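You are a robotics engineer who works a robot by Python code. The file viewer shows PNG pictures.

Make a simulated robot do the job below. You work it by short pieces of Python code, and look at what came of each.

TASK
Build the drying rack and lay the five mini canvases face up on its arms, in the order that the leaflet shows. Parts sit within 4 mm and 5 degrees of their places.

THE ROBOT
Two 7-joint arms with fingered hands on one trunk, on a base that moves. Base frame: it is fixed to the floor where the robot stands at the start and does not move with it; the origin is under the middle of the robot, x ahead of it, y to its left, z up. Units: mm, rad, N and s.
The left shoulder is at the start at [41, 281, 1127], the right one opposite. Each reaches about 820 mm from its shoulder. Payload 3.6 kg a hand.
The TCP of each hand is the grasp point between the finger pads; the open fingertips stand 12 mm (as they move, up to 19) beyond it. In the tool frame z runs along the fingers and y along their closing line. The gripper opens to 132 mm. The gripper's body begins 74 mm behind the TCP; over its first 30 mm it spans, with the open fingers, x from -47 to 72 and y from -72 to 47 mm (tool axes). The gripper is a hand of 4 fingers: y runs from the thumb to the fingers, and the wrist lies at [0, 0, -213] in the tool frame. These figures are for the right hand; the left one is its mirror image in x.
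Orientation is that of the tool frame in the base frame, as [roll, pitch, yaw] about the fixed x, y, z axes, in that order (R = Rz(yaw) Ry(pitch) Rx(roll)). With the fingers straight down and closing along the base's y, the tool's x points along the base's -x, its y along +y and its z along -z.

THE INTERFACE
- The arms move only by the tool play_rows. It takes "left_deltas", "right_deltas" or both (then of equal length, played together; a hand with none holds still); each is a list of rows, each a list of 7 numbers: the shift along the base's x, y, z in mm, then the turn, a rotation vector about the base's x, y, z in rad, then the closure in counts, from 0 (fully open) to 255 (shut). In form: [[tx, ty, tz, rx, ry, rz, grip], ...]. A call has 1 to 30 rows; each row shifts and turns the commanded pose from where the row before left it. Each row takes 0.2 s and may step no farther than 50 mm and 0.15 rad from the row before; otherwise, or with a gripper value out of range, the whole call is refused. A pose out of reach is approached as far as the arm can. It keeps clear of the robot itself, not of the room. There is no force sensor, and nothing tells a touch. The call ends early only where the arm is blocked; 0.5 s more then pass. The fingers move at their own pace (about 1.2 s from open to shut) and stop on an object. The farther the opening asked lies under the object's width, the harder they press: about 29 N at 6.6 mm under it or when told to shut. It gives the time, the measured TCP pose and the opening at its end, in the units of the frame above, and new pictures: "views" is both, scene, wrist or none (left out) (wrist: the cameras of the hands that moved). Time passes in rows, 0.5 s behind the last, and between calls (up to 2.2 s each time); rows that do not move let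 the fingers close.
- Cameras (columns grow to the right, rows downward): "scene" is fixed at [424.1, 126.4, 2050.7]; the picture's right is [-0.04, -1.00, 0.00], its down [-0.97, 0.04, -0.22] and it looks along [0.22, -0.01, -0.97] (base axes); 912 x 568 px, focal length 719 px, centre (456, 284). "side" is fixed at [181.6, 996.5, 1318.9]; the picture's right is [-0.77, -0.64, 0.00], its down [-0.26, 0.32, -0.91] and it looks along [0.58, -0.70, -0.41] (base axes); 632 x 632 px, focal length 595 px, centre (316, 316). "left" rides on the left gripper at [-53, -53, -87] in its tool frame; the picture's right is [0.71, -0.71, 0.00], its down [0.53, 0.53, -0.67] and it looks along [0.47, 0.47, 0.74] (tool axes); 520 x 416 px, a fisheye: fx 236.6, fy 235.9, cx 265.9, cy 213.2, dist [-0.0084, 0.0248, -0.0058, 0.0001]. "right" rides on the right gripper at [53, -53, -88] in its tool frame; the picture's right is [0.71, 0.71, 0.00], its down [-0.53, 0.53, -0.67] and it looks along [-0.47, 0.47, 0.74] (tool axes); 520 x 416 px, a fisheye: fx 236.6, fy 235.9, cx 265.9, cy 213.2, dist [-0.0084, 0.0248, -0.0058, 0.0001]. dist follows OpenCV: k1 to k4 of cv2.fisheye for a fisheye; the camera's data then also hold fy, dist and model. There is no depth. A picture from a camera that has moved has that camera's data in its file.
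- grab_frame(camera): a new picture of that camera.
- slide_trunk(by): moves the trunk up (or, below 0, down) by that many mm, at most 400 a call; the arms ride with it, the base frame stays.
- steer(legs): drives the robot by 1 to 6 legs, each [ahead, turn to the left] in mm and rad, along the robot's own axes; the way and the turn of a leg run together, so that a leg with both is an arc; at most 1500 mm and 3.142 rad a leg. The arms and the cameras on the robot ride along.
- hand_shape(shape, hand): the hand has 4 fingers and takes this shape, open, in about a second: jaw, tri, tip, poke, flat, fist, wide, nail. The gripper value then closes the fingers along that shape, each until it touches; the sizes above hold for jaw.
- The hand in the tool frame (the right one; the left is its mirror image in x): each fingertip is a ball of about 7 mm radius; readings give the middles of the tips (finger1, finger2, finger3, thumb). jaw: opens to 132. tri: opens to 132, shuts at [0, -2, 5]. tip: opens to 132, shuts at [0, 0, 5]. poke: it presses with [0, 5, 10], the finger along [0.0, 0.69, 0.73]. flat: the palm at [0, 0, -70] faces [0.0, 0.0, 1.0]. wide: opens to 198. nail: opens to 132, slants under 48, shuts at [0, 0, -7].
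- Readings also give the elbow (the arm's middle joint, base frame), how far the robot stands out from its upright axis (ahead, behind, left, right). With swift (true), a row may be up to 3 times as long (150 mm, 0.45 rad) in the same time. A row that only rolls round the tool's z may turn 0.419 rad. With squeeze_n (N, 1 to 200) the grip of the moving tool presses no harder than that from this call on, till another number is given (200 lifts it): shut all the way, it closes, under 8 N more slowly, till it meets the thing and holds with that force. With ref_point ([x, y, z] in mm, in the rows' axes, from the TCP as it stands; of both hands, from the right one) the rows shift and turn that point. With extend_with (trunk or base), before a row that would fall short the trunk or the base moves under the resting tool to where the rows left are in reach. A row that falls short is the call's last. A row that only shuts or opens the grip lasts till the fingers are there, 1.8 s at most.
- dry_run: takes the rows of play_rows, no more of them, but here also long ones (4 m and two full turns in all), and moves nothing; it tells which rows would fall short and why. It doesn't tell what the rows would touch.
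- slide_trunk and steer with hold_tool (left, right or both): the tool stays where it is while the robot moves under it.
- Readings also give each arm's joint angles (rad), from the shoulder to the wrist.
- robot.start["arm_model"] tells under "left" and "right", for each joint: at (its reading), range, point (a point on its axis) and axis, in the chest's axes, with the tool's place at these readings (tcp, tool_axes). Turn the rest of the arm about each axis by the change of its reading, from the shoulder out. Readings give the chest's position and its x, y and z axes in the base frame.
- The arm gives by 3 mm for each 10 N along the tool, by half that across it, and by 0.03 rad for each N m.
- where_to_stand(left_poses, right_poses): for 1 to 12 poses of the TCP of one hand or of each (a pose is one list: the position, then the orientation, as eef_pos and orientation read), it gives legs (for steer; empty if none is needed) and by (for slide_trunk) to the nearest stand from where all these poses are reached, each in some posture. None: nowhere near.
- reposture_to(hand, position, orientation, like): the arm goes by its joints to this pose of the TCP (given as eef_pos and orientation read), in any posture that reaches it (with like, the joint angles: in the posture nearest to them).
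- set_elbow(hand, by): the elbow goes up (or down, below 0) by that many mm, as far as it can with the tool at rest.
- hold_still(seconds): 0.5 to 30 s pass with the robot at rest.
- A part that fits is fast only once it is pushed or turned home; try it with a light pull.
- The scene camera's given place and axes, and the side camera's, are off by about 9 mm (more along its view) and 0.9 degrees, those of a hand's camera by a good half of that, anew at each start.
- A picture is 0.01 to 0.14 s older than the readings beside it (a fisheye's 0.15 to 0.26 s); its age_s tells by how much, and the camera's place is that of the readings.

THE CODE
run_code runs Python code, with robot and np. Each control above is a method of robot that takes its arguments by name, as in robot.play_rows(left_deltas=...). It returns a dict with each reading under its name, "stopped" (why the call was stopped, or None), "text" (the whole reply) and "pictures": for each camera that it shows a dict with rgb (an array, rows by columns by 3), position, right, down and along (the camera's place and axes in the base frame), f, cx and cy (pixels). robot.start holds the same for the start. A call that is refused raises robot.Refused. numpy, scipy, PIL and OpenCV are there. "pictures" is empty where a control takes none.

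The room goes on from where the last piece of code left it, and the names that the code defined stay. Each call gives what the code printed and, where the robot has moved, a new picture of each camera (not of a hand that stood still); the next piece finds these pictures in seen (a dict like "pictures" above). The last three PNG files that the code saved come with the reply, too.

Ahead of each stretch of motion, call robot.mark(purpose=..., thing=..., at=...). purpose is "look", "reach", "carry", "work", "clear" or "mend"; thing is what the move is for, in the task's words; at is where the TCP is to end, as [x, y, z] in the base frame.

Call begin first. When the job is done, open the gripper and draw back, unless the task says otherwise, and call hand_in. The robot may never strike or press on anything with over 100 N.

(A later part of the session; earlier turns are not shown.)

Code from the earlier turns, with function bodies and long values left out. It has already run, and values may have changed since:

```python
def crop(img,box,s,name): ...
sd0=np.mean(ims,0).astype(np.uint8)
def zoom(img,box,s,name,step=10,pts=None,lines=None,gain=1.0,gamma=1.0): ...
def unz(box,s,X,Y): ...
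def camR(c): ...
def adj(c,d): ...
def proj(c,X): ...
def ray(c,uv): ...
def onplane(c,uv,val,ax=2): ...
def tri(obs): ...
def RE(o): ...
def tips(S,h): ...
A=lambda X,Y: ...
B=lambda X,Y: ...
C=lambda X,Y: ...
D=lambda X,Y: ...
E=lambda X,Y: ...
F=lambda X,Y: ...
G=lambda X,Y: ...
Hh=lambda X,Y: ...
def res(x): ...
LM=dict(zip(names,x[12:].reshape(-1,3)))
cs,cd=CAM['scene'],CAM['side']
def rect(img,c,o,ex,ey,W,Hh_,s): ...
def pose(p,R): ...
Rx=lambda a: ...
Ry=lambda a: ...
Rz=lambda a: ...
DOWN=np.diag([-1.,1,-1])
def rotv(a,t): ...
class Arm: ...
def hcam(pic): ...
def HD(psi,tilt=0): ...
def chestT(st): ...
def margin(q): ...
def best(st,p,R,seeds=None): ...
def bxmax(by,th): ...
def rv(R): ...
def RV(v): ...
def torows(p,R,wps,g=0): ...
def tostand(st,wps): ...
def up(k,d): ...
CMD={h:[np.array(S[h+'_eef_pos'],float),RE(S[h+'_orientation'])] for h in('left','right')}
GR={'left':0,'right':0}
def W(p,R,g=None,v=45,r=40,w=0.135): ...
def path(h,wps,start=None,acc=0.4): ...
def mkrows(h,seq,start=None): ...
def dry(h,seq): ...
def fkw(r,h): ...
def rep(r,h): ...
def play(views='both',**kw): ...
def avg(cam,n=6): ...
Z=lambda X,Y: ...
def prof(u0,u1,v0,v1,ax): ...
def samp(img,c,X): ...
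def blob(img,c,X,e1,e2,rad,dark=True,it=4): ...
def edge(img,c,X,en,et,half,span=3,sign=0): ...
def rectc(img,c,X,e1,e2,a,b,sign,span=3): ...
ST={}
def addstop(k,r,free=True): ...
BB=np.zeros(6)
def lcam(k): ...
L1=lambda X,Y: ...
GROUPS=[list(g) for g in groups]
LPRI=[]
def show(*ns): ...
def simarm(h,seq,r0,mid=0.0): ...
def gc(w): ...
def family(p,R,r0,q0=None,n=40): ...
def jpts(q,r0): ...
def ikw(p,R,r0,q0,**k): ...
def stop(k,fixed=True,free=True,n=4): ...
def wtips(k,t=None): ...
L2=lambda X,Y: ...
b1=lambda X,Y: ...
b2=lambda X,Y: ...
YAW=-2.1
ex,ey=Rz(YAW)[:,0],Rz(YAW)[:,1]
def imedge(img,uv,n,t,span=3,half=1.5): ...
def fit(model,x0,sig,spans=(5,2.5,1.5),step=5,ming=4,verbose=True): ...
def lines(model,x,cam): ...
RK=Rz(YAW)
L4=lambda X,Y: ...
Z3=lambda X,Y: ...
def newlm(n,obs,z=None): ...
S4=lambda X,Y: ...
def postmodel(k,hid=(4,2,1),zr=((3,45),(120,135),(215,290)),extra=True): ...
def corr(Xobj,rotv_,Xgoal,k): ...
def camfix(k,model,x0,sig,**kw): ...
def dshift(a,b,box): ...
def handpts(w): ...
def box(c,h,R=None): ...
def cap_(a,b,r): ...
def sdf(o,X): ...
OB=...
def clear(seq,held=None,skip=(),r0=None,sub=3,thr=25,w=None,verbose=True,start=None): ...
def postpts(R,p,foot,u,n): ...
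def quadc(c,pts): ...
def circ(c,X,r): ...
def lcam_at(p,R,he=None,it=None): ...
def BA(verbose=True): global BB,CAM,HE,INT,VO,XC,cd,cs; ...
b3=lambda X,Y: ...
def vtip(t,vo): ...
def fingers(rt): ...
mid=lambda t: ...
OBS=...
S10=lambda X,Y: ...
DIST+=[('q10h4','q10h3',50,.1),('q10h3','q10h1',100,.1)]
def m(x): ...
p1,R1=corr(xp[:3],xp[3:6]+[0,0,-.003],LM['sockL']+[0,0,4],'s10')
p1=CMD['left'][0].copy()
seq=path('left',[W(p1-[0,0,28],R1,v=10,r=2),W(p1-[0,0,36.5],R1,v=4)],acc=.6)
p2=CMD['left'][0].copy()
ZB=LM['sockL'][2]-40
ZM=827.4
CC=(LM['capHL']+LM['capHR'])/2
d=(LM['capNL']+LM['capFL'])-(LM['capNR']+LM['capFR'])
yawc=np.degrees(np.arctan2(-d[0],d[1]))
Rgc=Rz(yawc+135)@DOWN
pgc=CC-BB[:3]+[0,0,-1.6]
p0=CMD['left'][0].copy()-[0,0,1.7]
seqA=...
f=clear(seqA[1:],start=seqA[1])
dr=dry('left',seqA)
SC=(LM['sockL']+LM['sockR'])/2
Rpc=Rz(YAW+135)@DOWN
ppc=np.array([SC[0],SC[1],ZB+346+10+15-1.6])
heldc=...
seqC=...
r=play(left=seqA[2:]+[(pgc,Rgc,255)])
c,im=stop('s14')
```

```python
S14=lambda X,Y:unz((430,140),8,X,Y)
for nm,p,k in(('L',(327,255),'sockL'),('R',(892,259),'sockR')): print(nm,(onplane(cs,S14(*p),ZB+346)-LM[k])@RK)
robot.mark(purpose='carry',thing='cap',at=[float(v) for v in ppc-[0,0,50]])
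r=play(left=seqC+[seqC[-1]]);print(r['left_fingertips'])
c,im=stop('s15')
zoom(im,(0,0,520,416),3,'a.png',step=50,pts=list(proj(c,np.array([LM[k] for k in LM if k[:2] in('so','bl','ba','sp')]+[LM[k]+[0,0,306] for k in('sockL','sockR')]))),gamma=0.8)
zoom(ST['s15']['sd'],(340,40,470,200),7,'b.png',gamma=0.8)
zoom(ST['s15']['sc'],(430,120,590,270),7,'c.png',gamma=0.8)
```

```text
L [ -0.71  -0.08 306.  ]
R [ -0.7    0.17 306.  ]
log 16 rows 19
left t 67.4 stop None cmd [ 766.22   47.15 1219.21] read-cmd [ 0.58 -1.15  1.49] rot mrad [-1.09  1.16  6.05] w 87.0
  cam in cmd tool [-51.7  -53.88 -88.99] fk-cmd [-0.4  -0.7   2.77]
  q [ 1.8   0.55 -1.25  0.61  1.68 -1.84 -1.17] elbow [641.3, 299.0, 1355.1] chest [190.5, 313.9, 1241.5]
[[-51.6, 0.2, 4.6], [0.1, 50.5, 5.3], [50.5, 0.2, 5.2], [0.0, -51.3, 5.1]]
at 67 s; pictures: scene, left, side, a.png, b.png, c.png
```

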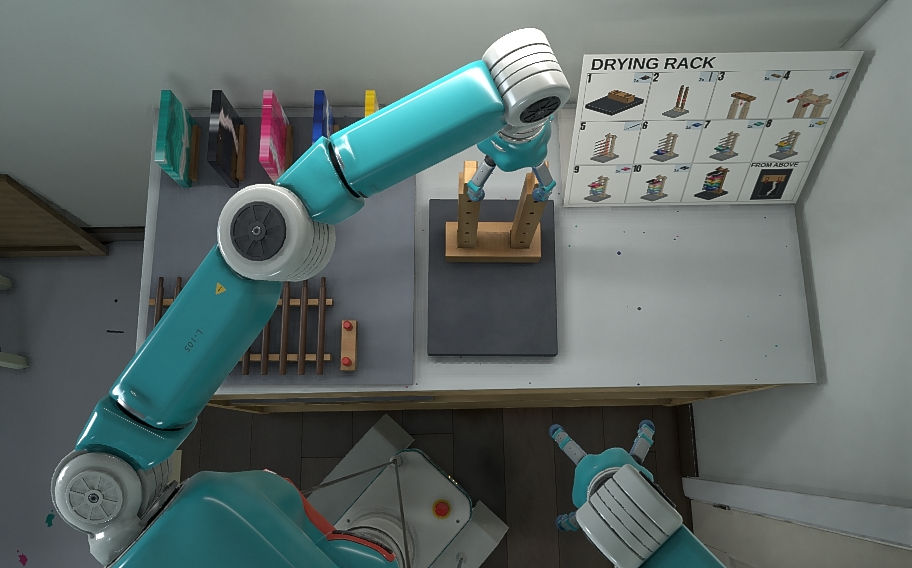

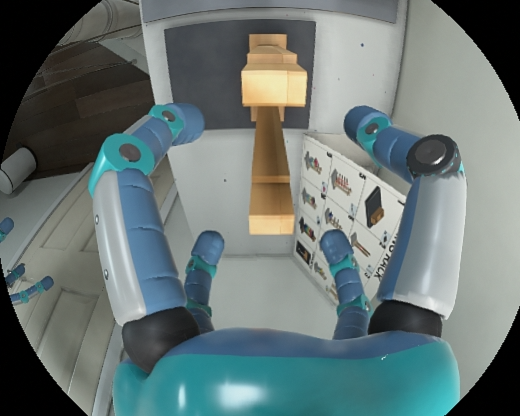

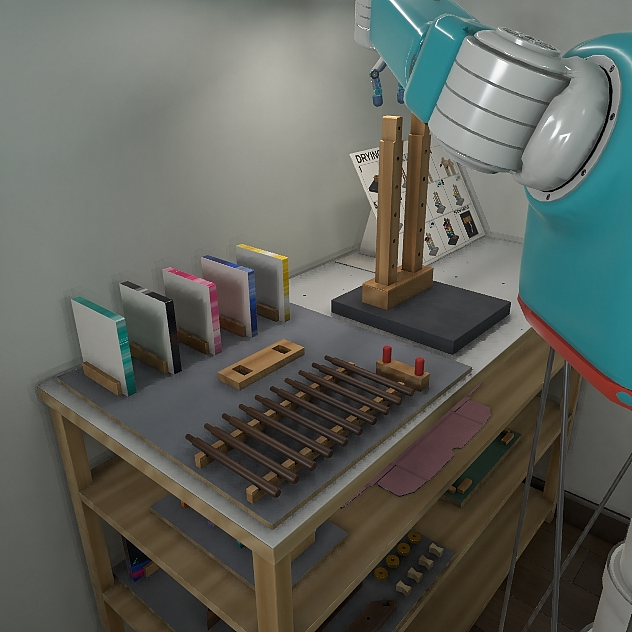

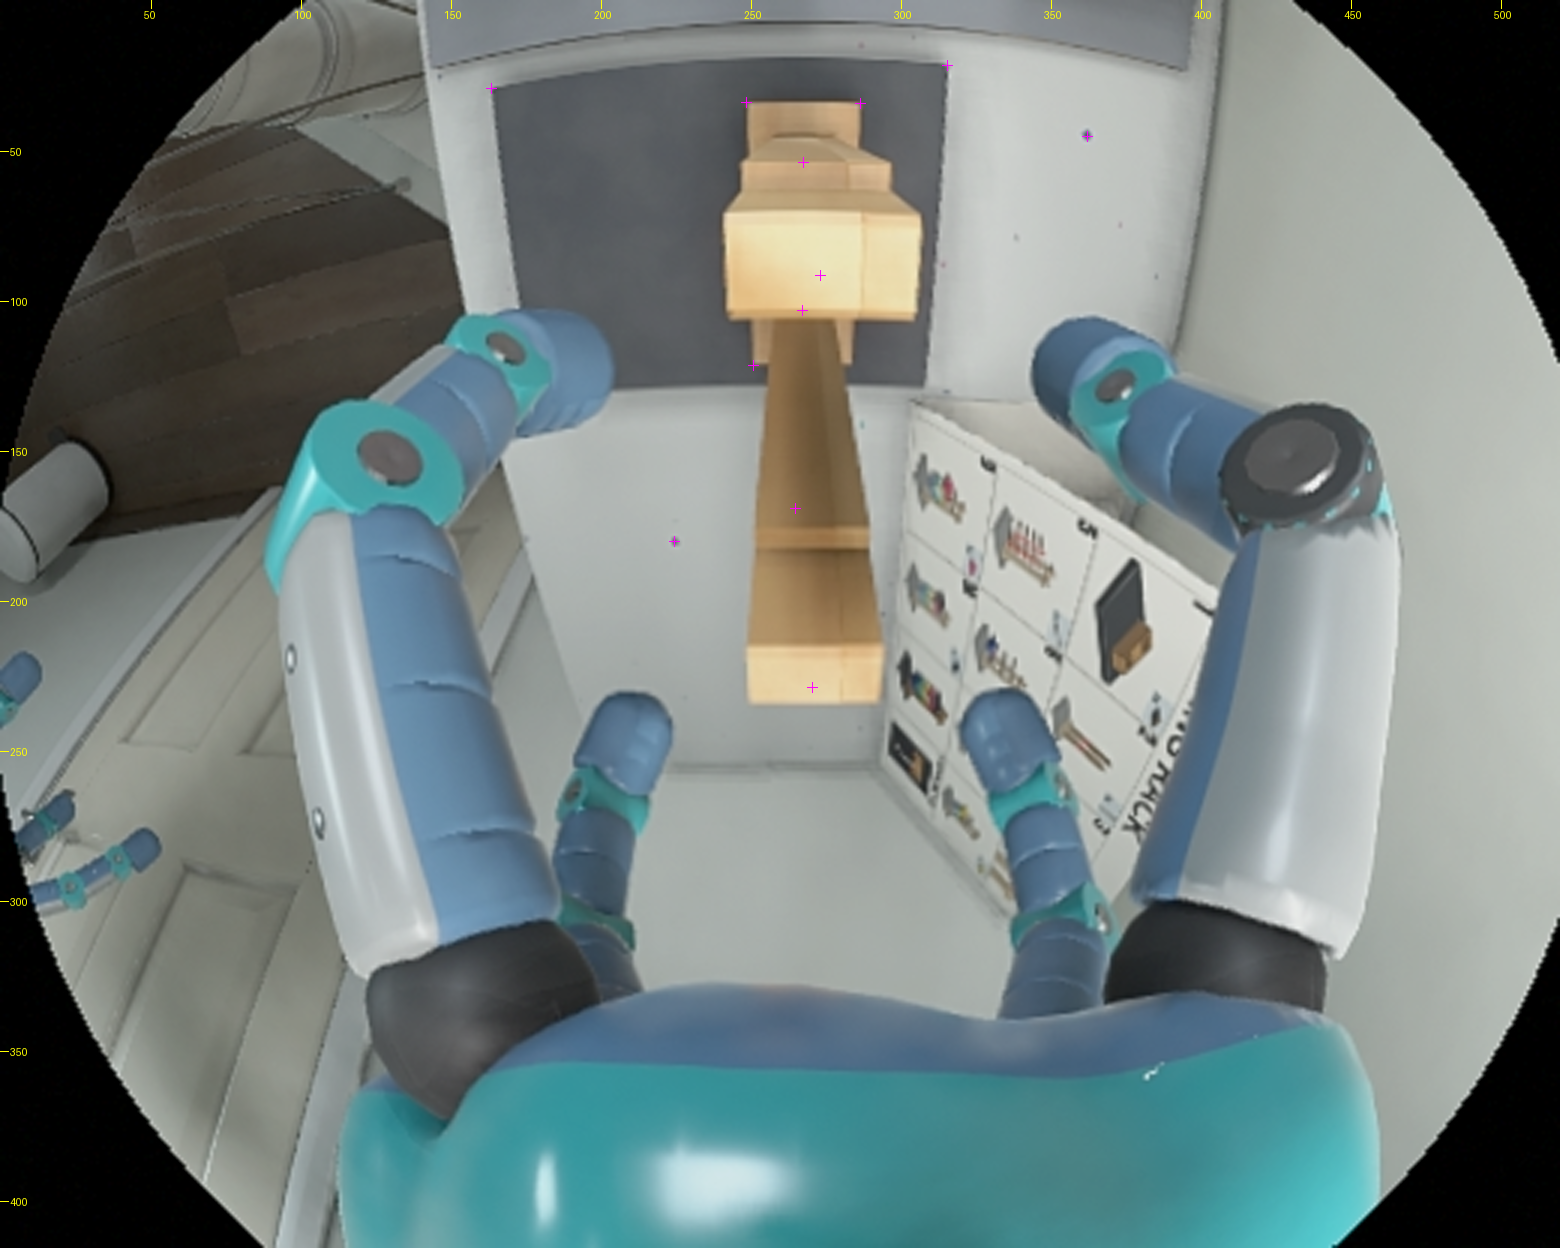

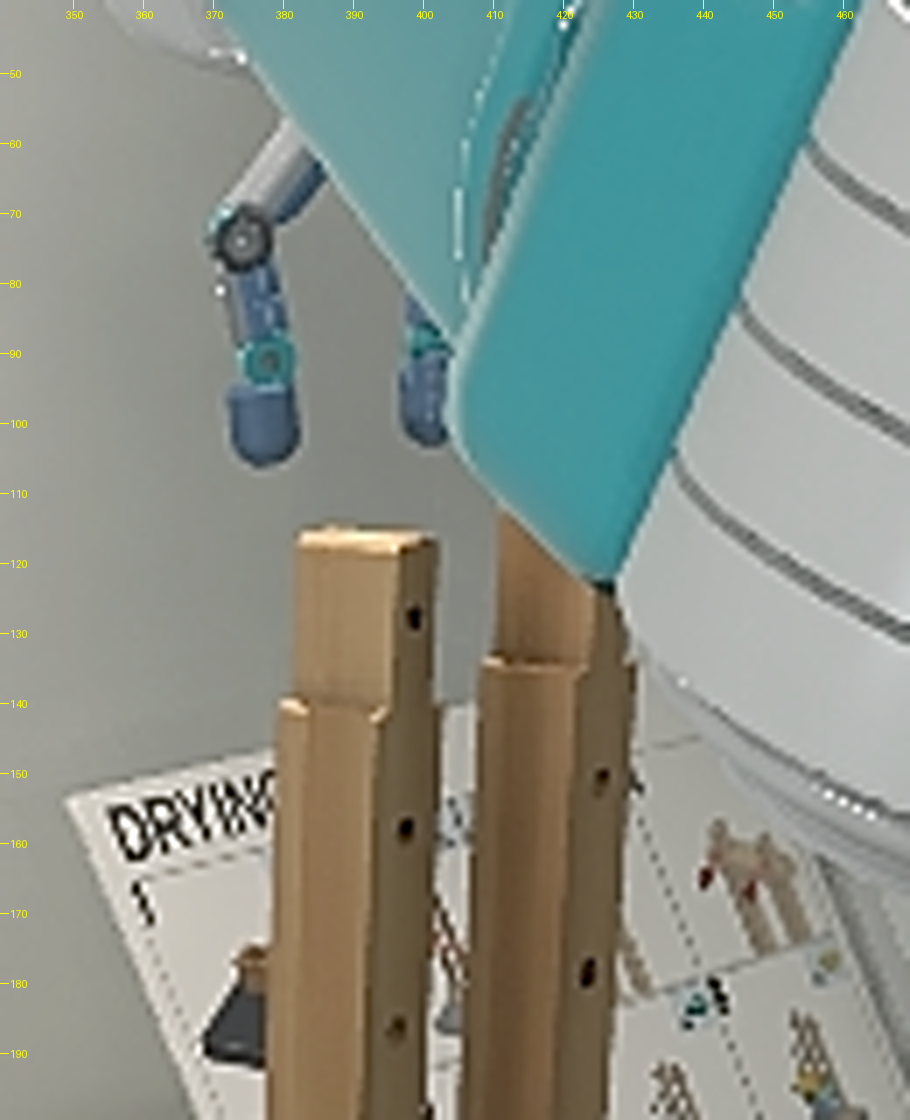

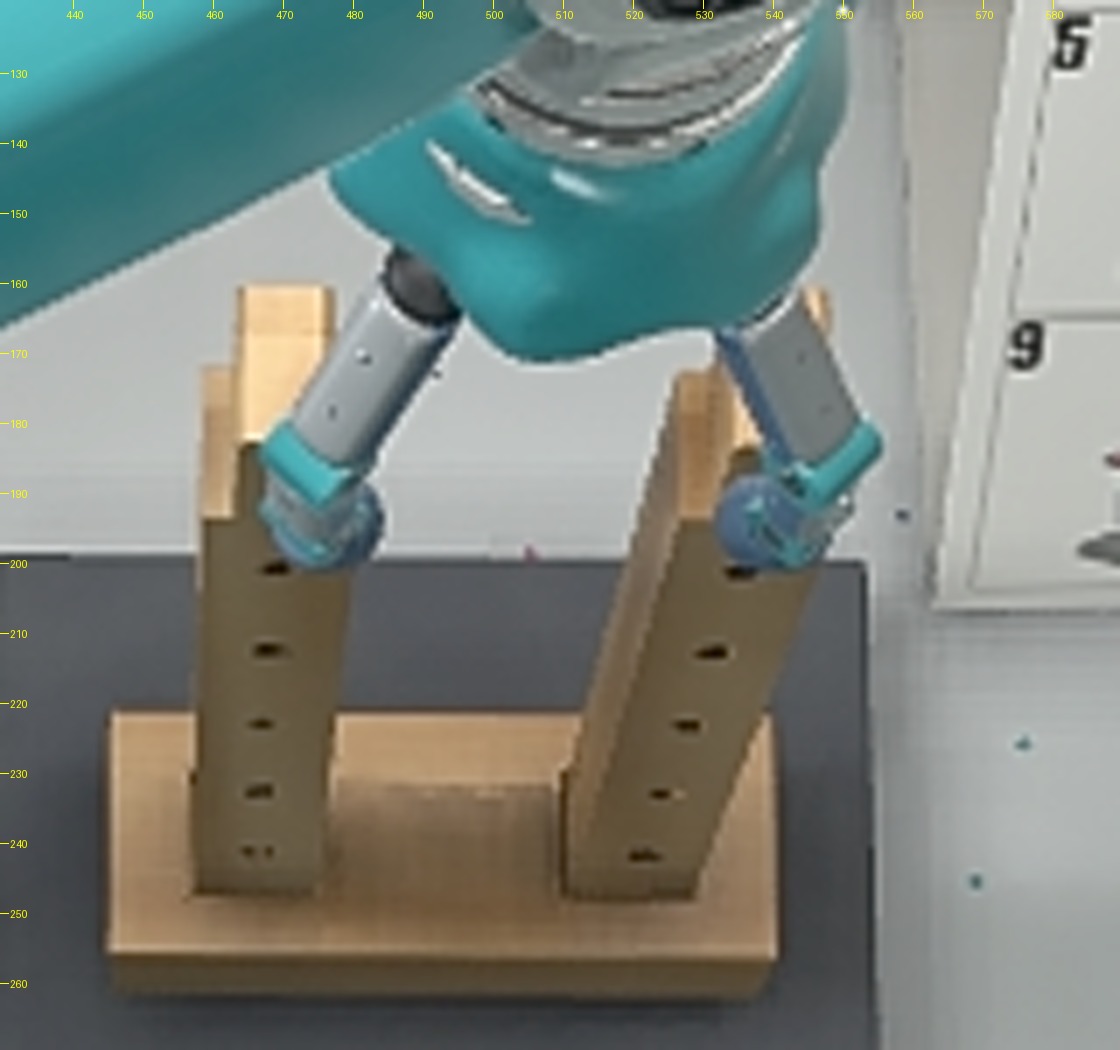

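```python
for k,p in dict(baseFL=(947,65),baseNL=(492,88),blkNL=(747,102),blkFL=(860,102)).items(): OBS.append(('s15',k,Z3(*p),0.5))
for k in('spot3','spot2'): OBS.append(('s15',k,blob(im,c,LM[k],ex,ey,11),.3))
newlm('tenL',[('s15',quadc(c,[Z3(*p) for p in[(724,212),(922,212),(915,320),(729,320)]]),.4),('scene',S14(327,255),.3)])
newlm('tenR',[('s15',quadc(c,[Z3(*p) for p in[(747,645),(882,645),(881,703),(750,703)]]),.4),('scene',S14(892,259),.3)])
GROUPS.append(['tenL','tenR']);DIST.append(('tenL','tenR',90,.3))
S15=lambda X,Y:unz((340,40),7,X,Y);B14=lambda X,Y:unz((360,100),6,X,Y)
HO={'L0':((324,384),S15(414,617)),'L1':((317,488),S15(406,828)),'L2':((309,582),S15(397,1026)),'L3':((304,667),B14(212,688)),'L4':((298,744),B14(205,846)),'L5':((293,813),B14(198,996)),
    'R0':((880,387),None),'R1':((848,494),S15(602,776)),'R2':((814,585),S15(587,972)),'R3':((788,668),None),'R4':((761,747),B14(364,780)),'R5':((737,818),B14(354,925))}
for k,(a,b) in HO.items():
    s=LM['sock'+k[0]];j=int(k[1]);LM[k]=s-15*ex+[0,0,-40+(327 if j==0 else 325-50*j)]
    OBS.append(('scene',k,S14(*a),.4))
    if b is not None: OBS.append(('side',k,b,.35))
def line(L,ps):
    o=[]
    for s in'LR':
        a,b=L(s+'5'),L(s+'1');u=(b-a)/200
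        o+=[(L(s+str(j))-(a+u*(250-50*j)))/0.05 for j in(2,3,4)]+[(L(s+'0')-(a+u*(251.9)))/[.05,.05,.2]]
        o+=[(a-u*35+15*ex-L('sock'+s))/[.3,.3,.3],(a+u*270+15*ex-L('ten'+s))/[.15,.15,1.5],[(np.linalg.norm(b-a)-200)/.1]]
    return np.concatenate(o)
LPRI.append(line)
BA();show('sockL','sockR','tenL','tenR','L5','R5','L1','R1','L0','R0')
def capmodel(cam,img):
    def m(x):
        R=Rz(x[2]);T=lambda *v:np.r_[x[:2],LM['capHL'][2]]+R@np.array(v,float)
        sg=[(cam,img,T(25,-70,0),T(25,70,0),.4),(cam,img,T(-25,-70,0),T(-25,70,0),.4),(cam,img,T(-22,75,0),T(22,75,0),.4),(cam,img,T(-22,-75,0),T(22,-75,0),.4)]
        return sg,[]
    return m
CC=(LM['capHL']+LM['capHR'])/2
xa=fit(capmodel(cd,sd0),np.r_[CC[:2],yawc],[5,5,3]);xb=fit(capmodel(cd,ST['s15']['sd']),np.r_[CC[:2]+[-2,-2],yawc],[5,5,3]);print(CC,xb-xa)
```

```text
cost 94.8 n 405 HE [0.73 6.34 0.12] [ 1.22 -0.62  6.22] sd [0.34 0.38 0.41] BB [ 0.38 -0.3   0.16] [ 0.09 -0.25 -0.54] VO [ 1.96 -1.52] 
INT/sig [ 0.17 -0.11 -0.19  0.01 -0.3   0.18  0.02 -0.02] sd [0.18 0.32 0.3  0.24 0.28 0.4  0.74 0.69]
  out side R1 [-0.33  0.88]
  s3 fit-read [ 0.26  0.41 -0.26] fit-cmd [ 0.22 -0.29  0.22]
  s4 fit-read [ 0.63 -0.24  0.12] fit-cmd [ 0.57  0.13 -0.04]
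  s8 fit-read [-0.53  0.5   1.72] fit-cmd 
  s9 fit-read [-0.68 -0.46 -0.67] fit-cmd [ 0.57 -0.43  0.22]
  s10 fit-read [-0.23 -0.4   0.64] fit-cmd [ 0.39 -0.14  0.15]
  s15 fit-read [-0.32  0.07 -0.6 ] fit-cmd [ 0.26 -1.08  0.89]
sockL [767.91  92.25 890.12] +- [0.39 0.37 0.42]
sockR [764.43   2.3  890.12] +- [0.42 0.38 0.42]
tenL [ 768.07   92.55 1193.42] +- [0.41 0.42 0.65]
tenR [ 764.64    2.6  1193.4 ] +- [0.43 0.46 0.64]
L5 [752.96  92.88 925.26] +- [0.4  0.4  0.43]
R5 [749.47   2.75 925.26] +- [0.43 0.42 0.46]
L1 [ 753.03   93.03 1125.26] +- [0.37 0.38 0.44]
R1 [ 749.57    3.02 1125.28] +- [0.39 0.41 0.47]
L0 [ 753.04   93.07 1177.1 ] +- [0.4  0.42 0.47]
R0 [ 749.59    3.1  1177.16] +- [0.43 0.46 0.51]
seg res -0.2/0.0 0.2/0.0 0.1/0.1 -0.1/0.0
pt res []
x [802.39 406.69  -1.83] 
sd [0.4  0.37 0.53]
seg res -0.0/0.1 0.0/0.1 -0.0/0.0 0.0/0.0
pt res []
x [801.08 402.99  -1.53] 
sd [0.39 0.36 0.52]
[801.66 407.19 842.48] [-1.3  -3.71  0.3 ]
at 67 s; pictures: none, as the robot has not moved
```

```python
def carry(seq,**kw):
    assert GR['left']==255 and all(round(s[2])==255 for s in seq),'grip would change'
    return play(left=seq,**kw)
ZB=LM['sockL'][2]-40;SC=(LM['tenL']+LM['tenR'])/2
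OB['postL']=box([*LM['tenL'][:2],ZB+171.6],[15,15,171.6]);OB['postR']=box([*LM['tenR'][:2],ZB+171.6],[15,15,171.6])
CC2=CC+np.r_[(xb-xa)[:2],0];OB['cap']=box(CC2-[0,0,7.5],[25,75,7.5],Rz(yawc+.3))
Rgc=Rz(yawc+.3+135)@DOWN;pgc=CC2-BB[:3]+[0,0,-1.5]
seq=path('left',[W([775,215,1228],Rgc,r=70),W(pgc+[0,0,70],Rgc,r=35),W(pgc+[0,0,20],Rgc,v=25,r=5),W(pgc,Rgc,v=12)])
clear(seq);dr=dry('left',seq);print(dr)
if dr.startswith('every'):
    robot.mark(purpose='mend',thing='cap',at=[float(v) for v in pgc])
    r=play(left=seq+[(pgc,Rgc,255)]);print(r['left_fingertips'])
    c,im=stop('s16')
```

```text
rows 17 {('hand', 'postR'): (22.9, 0), ('hand', 'postL'): (22.8, 0), ('hand', 'cap'): (3.7, 16), ('hand', 'table'): (1.4, 16)} 
 margins [1.2  1.01 1.14 0.67 1.04 0.16 1.86] ikerr 0.0 qend [ 0.84  1.41 -1.42  1.67  1.47 -0.94 -1.14] elbow [ 698.  613. 1226.]
every row is in reach
log 17 rows 18
left t 72.4 stop None cmd [799.98 403.78 840.82] read-cmd [ 0.62 -0.08  1.08] rot mrad [-0.35 -2.53  2.15] w 68.8
  cam in cmd tool [-50.93 -53.13 -88.78] fk-cmd [-0.57  0.31  2.6 ]
  q [ 0.86  1.42 -1.45  1.68  1.48 -0.93 -1.14] elbow [697.7, 611.4, 1229.9] chest [189.9, 313.6, 1244.0]
[[-39.4, 0.2, 5.4], [0.0, 40.7, 5.0], [40.4, -0.2, 4.2], [0.6, -41.1, 4.5]]
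at 72 s; pictures: scene, left, side
```

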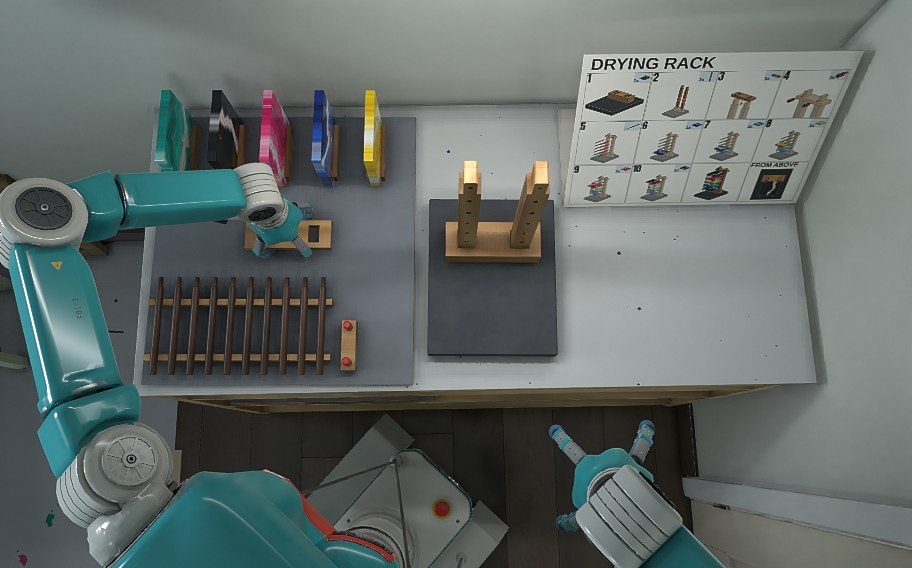

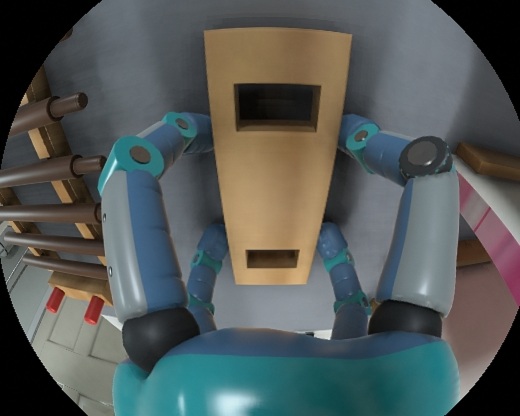

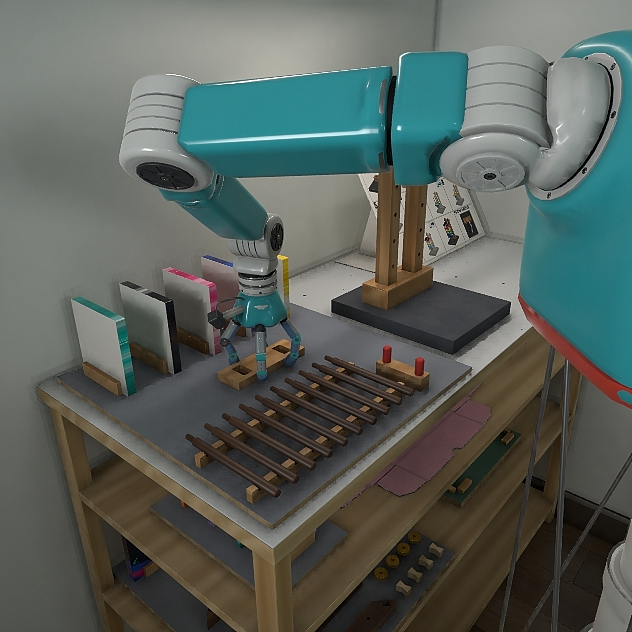

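```python
d=LM['tenL']-LM['tenR'];YAW=float(np.degrees(np.arctan2(-d[0],d[1])));print(YAW);RK=Rz(YAW);ex,ey=RK[:,0],RK[:,1]
def capfit(k,x0):
    c=lcam(k);im=ST[k]['img']
    def m(x):
        R=RV(x[3:6])@RK;T=lambda *v:x[:3]+R@np.array(v,float);sg=[]
        for s in(-1,1):
            sg+=[(c,im,T(25*s,45,0),T(25*s,72,0),.3),(c,im,T(25*s,-15,0),T(25*s,15,0),.3),(c,im,T(25*s,-72,0),T(25*s,-50,0),.3),(c,im,T(-22,75*s,0),T(22,75*s,0),.3)]
            for t in(-1,1): sg+=[(c,im,T(-13,45*s+9.6*t,0),T(13,45*s+9.6*t,0),.3),(c,im,T(15.55*t,45*s-7,0),T(15.55*t,45*s+7,0),.3)]
        return sg,[]
    x=fit(m,x0,[4,4,4,.05,.05,.05],spans=(7,3,1.5));capfit.m=m;return x
xc=capfit('s16',np.r_[CC2,0,0,0]);off=(xc[:3]-ST['s16']['p'])@ST['s16']['R'];print(off,1000*xc[3:])
Rpc=RV(-xc[3:]*[0,0,1])@Rgc;ppc=SC+[0,0,8+15]-Rpc@off-BB[:3]
seqC=path('left',[W(pgc+[0,0,60],Rgc,v=25,r=30),W([775,215,1232],Rpc,r=90),W(ppc+[0,0,15],Rpc,r=15),W(ppc,Rpc,v=12)])
clear(seqC,held=heldc,skip=('cap',),w=68);dr=dry('left',seqC);print(dr)
if dr.startswith('every'):
    robot.mark(purpose='carry',thing='cap',at=[float(v) for v in ppc-[0,0,46]])
    r=carry(seqC+[seqC[-1]]);print(r['left_fingertips'])
    c,im=stop('s17')
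    xc=capfit('s17',np.r_[ST['s17']['p']+ST['s17']['R']@off,0,0,0]);print('cap-tenons',(xc[:3]-SC)@RK,1000*xc[3:])
    zoom(im,(140,0,400,300),5,'a.png',step=50,pts=list(proj(c,np.array([LM[k] for k in('baseFL','baseNL','spot3','spot2')]+[LM['tenL']+a*15*ex+b*9*ey for a in(-1,1) for b in(-1,1)]))),gamma=0.8)
    zoom(ST['s17']['sd'],(340,60,470,160),9,'b.png',gamma=0.8)
```

```text
-2.182531932359403
seg res -0.1/0.1 -0.1/0.1 -0.1/0.1 -0.2/0.0 0.3/0.0 -0.1/0.0 -0.2/0.0 -0.1/0.1 0.1/0.1 0.1/0.1 0.2/0.0 0.1/0.2 0.1/0.1 0.1/0.1 -0.2/0.1 -0.1/0.1
pt res []
x [800.34 403.21 842.47   0.    -0.     0.  ] 
sd [0.05 0.04 0.07 0.   0.01 0.  ]
[ 0.18  0.31 -1.18] [ 1.83 -0.7   4.59]
rows 17 {('hand', 'table'): (4.7, 0), ('held', 'table'): (3.3, 0), ('held', 'postL'): (13.3, 16), ('hand', 'postL'): (14.5, 16), ('held', 'postR'): (14.2, 16), ('hand', 'postR'): (14.8, 16)} 
 margins [1.16 0.97 1.13 0.61 1.05 0.17 1.84] ikerr 0.0 qend [ 1.79  0.58 -1.3   0.66  1.72 -1.81 -1.15] elbow [ 648.  302. 1355.]
every row is in reach
log 18 rows 18
left t 76.5 stop None cmd [ 766.07   48.21 1215.07] read-cmd [ 0.83 -2.11  0.33] rot mrad [ 2.46 -2.62 -1.26] w 67.3
  cam in cmd tool [-51.67 -53.64 -89.43] fk-cmd [-1.01 -0.45  3.01]
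  q [ 1.79  0.57 -1.27  0.65  1.69 -1.83 -1.15] elbow [647.7, 299.6, 1353.7] chest [190.3, 313.5, 1244.2]
[[-39.0, 0.3, 5.3], [-1.0, 40.0, 4.6], [40.3, 0.1, 4.9], [0.1, -39.6, 3.7]]
seg res 0.0/0.1 -0.2/0.2 -0.1/0.0 -0.1/0.0 0.3/0.0 -0.0/0.2 -1.2/0.5 0.1/0.0 0.0/0.4 -0.2/0.6 0.6/0.2 0.2/0.4 0.3/0.1 0.1/0.1 -0.3/0.1 -0.0/0.2
pt res []
x [ 766.84   46.57 1217.03    0.     -0.01    0.  ] 
sd [0.05 0.04 0.07 0.   0.01 0.  ]
cap-tenons [ 0.52 -0.98 23.63] [ 1.56 -5.94  2.07]
at 77 s; pictures: scene, left, side, a.png, b.png
```

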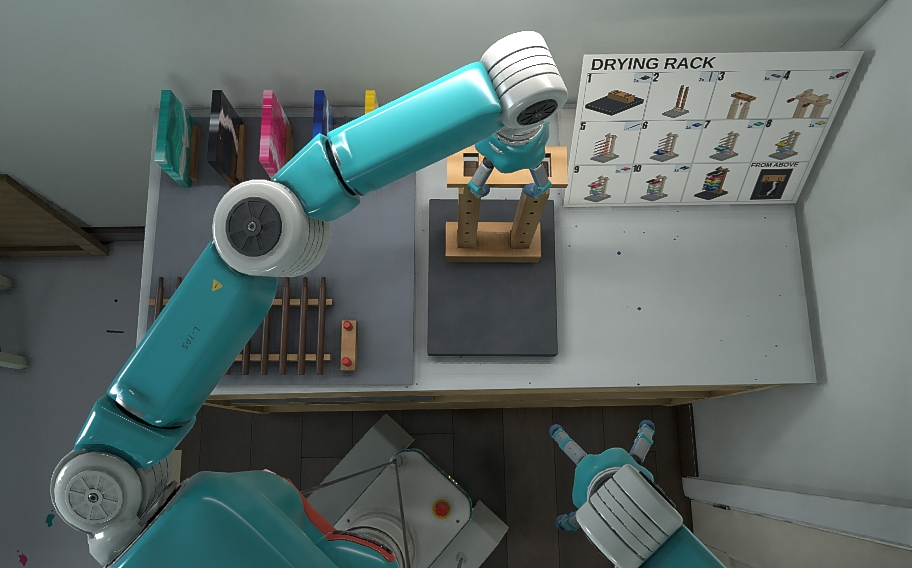

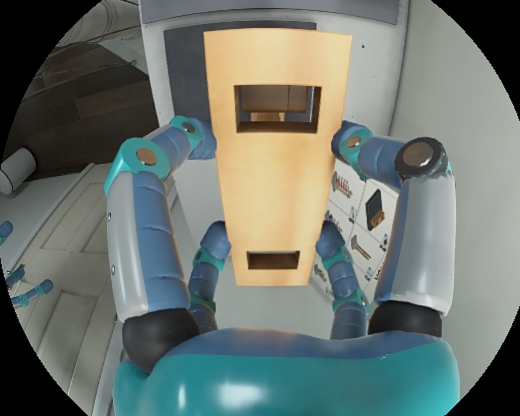

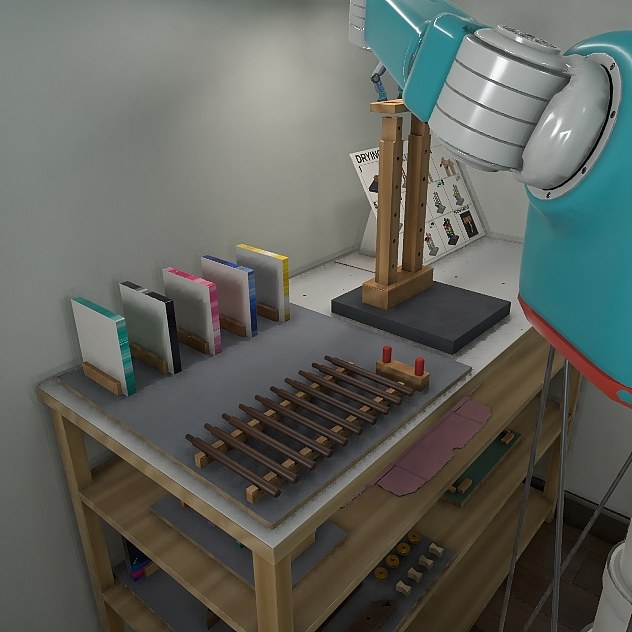

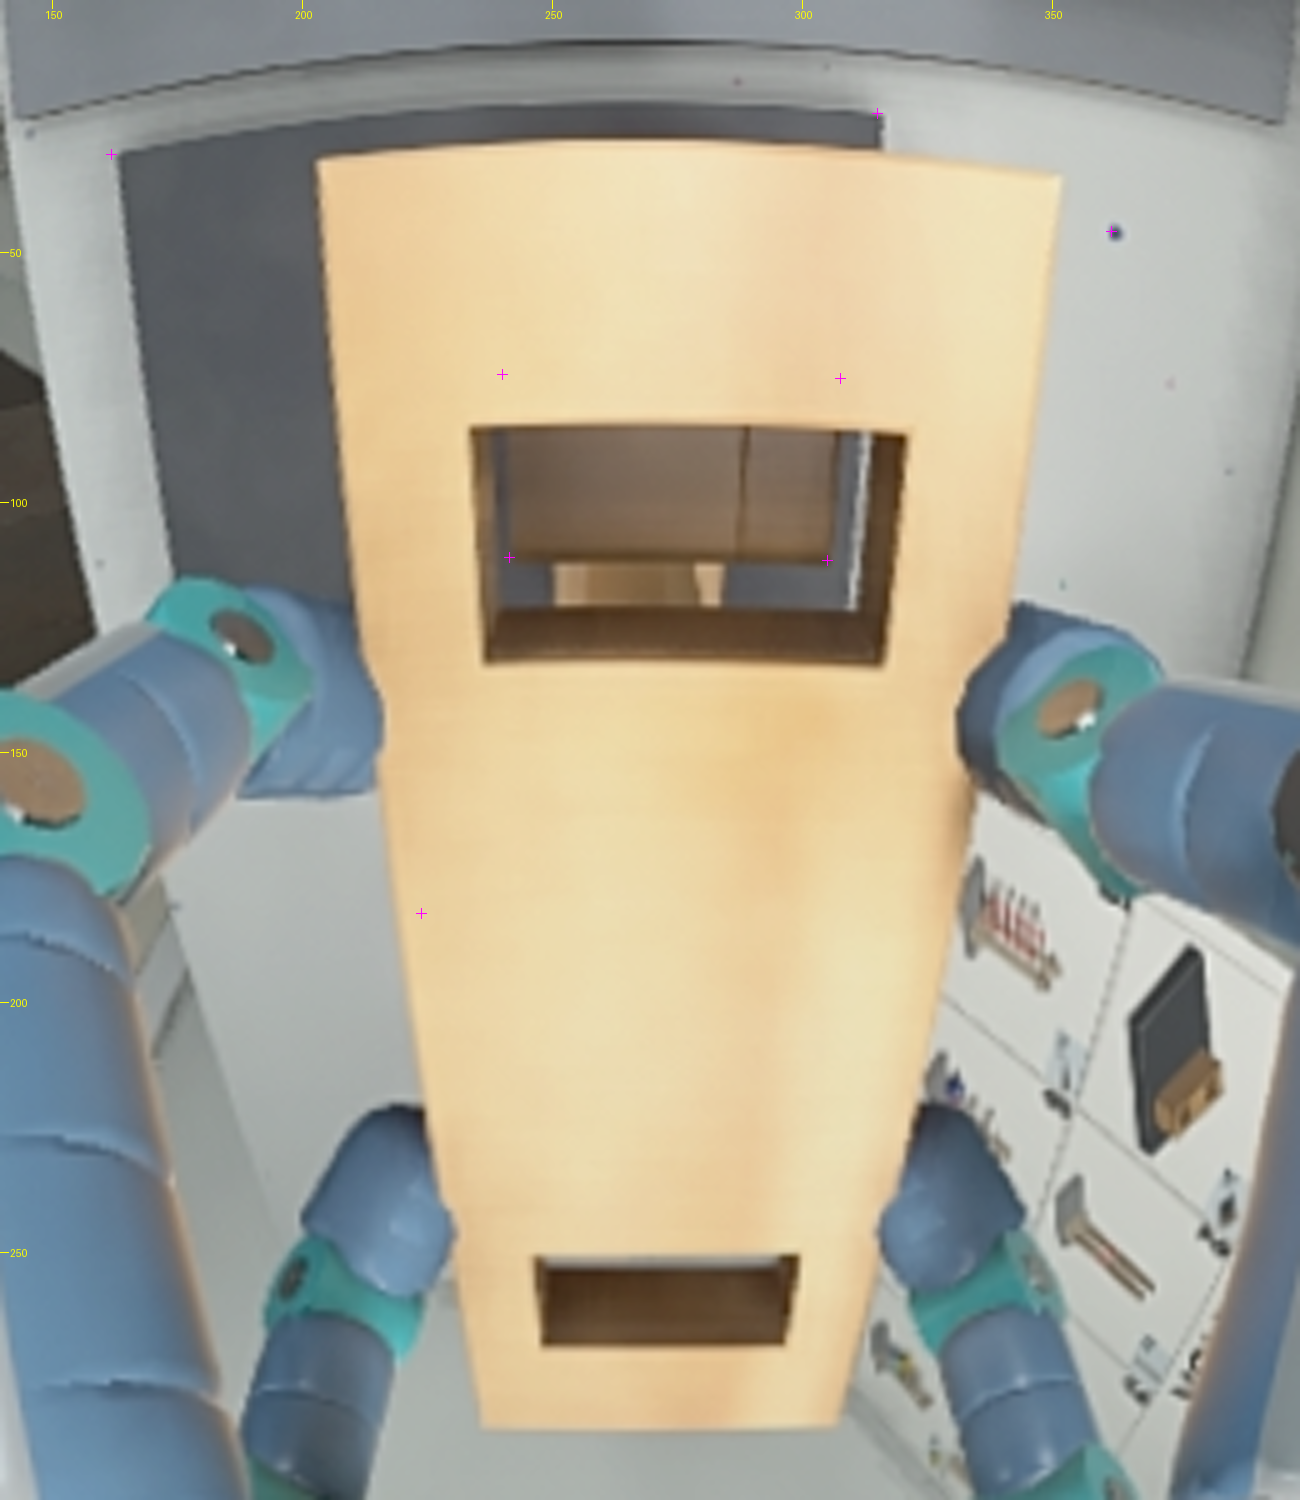

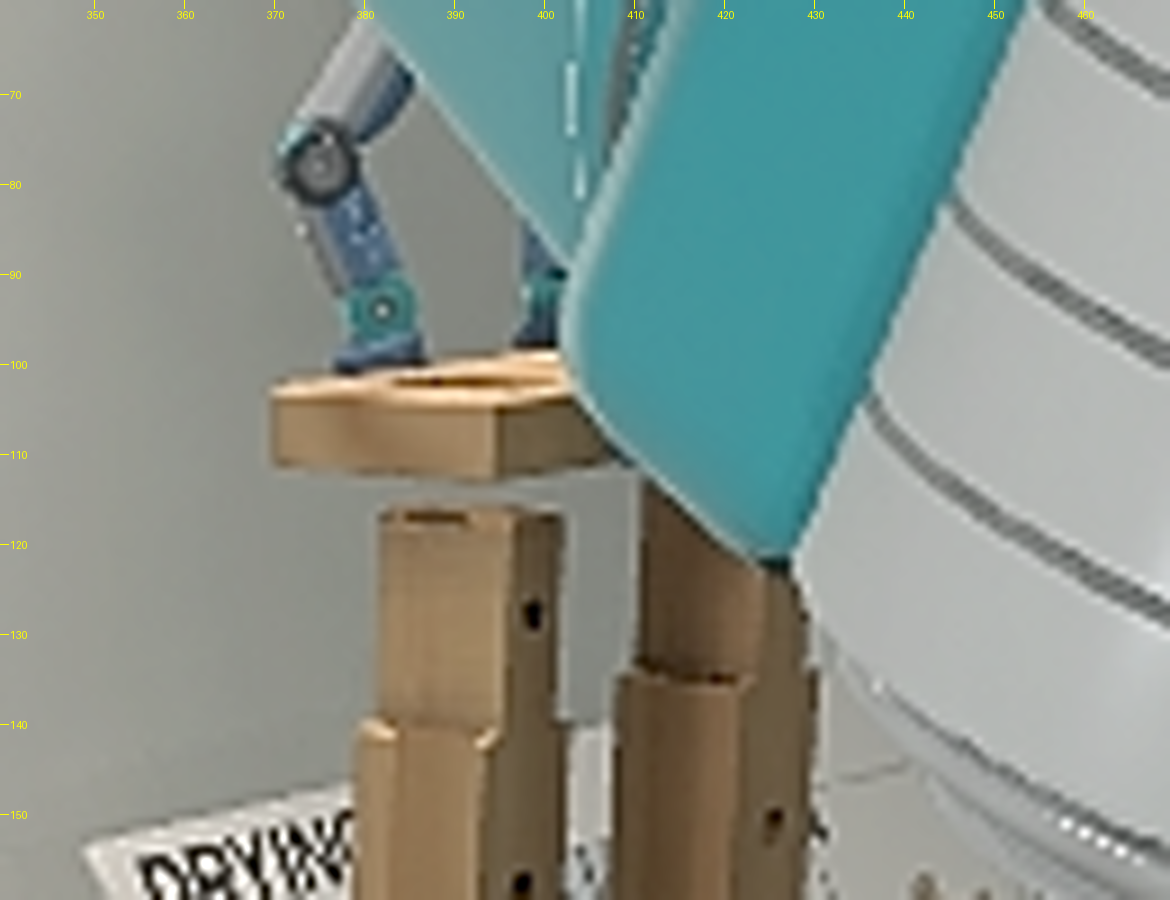

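```python
Z17=lambda X,Y:unz((140,0),5,X,Y)
OBS+=[('s17','baseNL',Z17(117,153),.4),('s17','baseFL',Z17(882,114),.4),('s17','spot3',blob(im,c,onplane(c,Z17(1115,232),819),ex,ey,11),.3)]
newlm('tenLr',[('s17',Z17(671,561),.5),('s15',Z3(822,318),.5)],z=1192.5);LPRI.append(lambda L,ps:(L('tenLr')-L('tenL')+9*ey+[0,0,1])/[.1,.2,.3])
BA(False);print(ST['s17']['p']-ST['s17']['pc'],1000*rv(ST['s17']['R']@ST['s17']['Rc'].T))
SC=(LM['tenL']+LM['tenR'])/2
xc=capfit('s17',xc);print('cap-tenons',(xc[:3]-SC)@RK,1000*xc[3:])
p1,R1=corr(xc[:3],xc[3:6]*[0,.3,1],SC+[0,0,15+3],'s17');print(p1-CMD['left'][0])
seq=path('left',[W(p1,R1,v=5,r=1),W(p1-[0,0,8],R1,v=4)],acc=.6)
r=carry(seq+[seq[-1]]);c,im=stop('s18',free=False)
zoom(im,(140,0,400,300),4,'a.png',step=50,gamma=0.8);zoom(ST['s18']['sd'],(340,60,470,160),9,'b.png',gamma=0.8)
```

```text
[ 0.48 -0.62  0.18] [ 1.98 -0.25 -0.28]
seg res 0.0/0.1 -0.2/0.2 -0.0/0.0 -0.0/0.0 0.4/0.0 0.0/0.2 -1.2/0.5 0.1/0.0 0.1/0.4 -0.1/0.6 0.4/1.0 0.2/0.4 0.3/0.1 0.0/0.1 -0.3/0.1 -0.1/0.2
pt res []
x [ 766.84   46.88 1217.      0.     -0.01    0.  ] 
sd [0.05 0.04 0.07 0.   0.01 0.  ]
cap-tenons [ 0.43 -0.45 23.51] [ 0.63 -5.02  3.59]
[-0.41  0.47 -5.51]
log 19 rows 5
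left t 78.0 stop None cmd [ 765.66   48.68 1201.56] read-cmd [-0.26 -0.88  1.44] rot mrad [ 2.45 -4.13  2.33] w 67.3
  cam in cmd tool [-51.61 -53.33 -88.35] fk-cmd [-0.12  0.07  3.99]
  q [ 1.76  0.59 -1.26  0.71  1.69 -1.81 -1.12] elbow [652.7, 304.6, 1347.1] chest [190.2, 313.4, 1244.2]
at 78 s; pictures: scene, left, side, a.png, b.png
```

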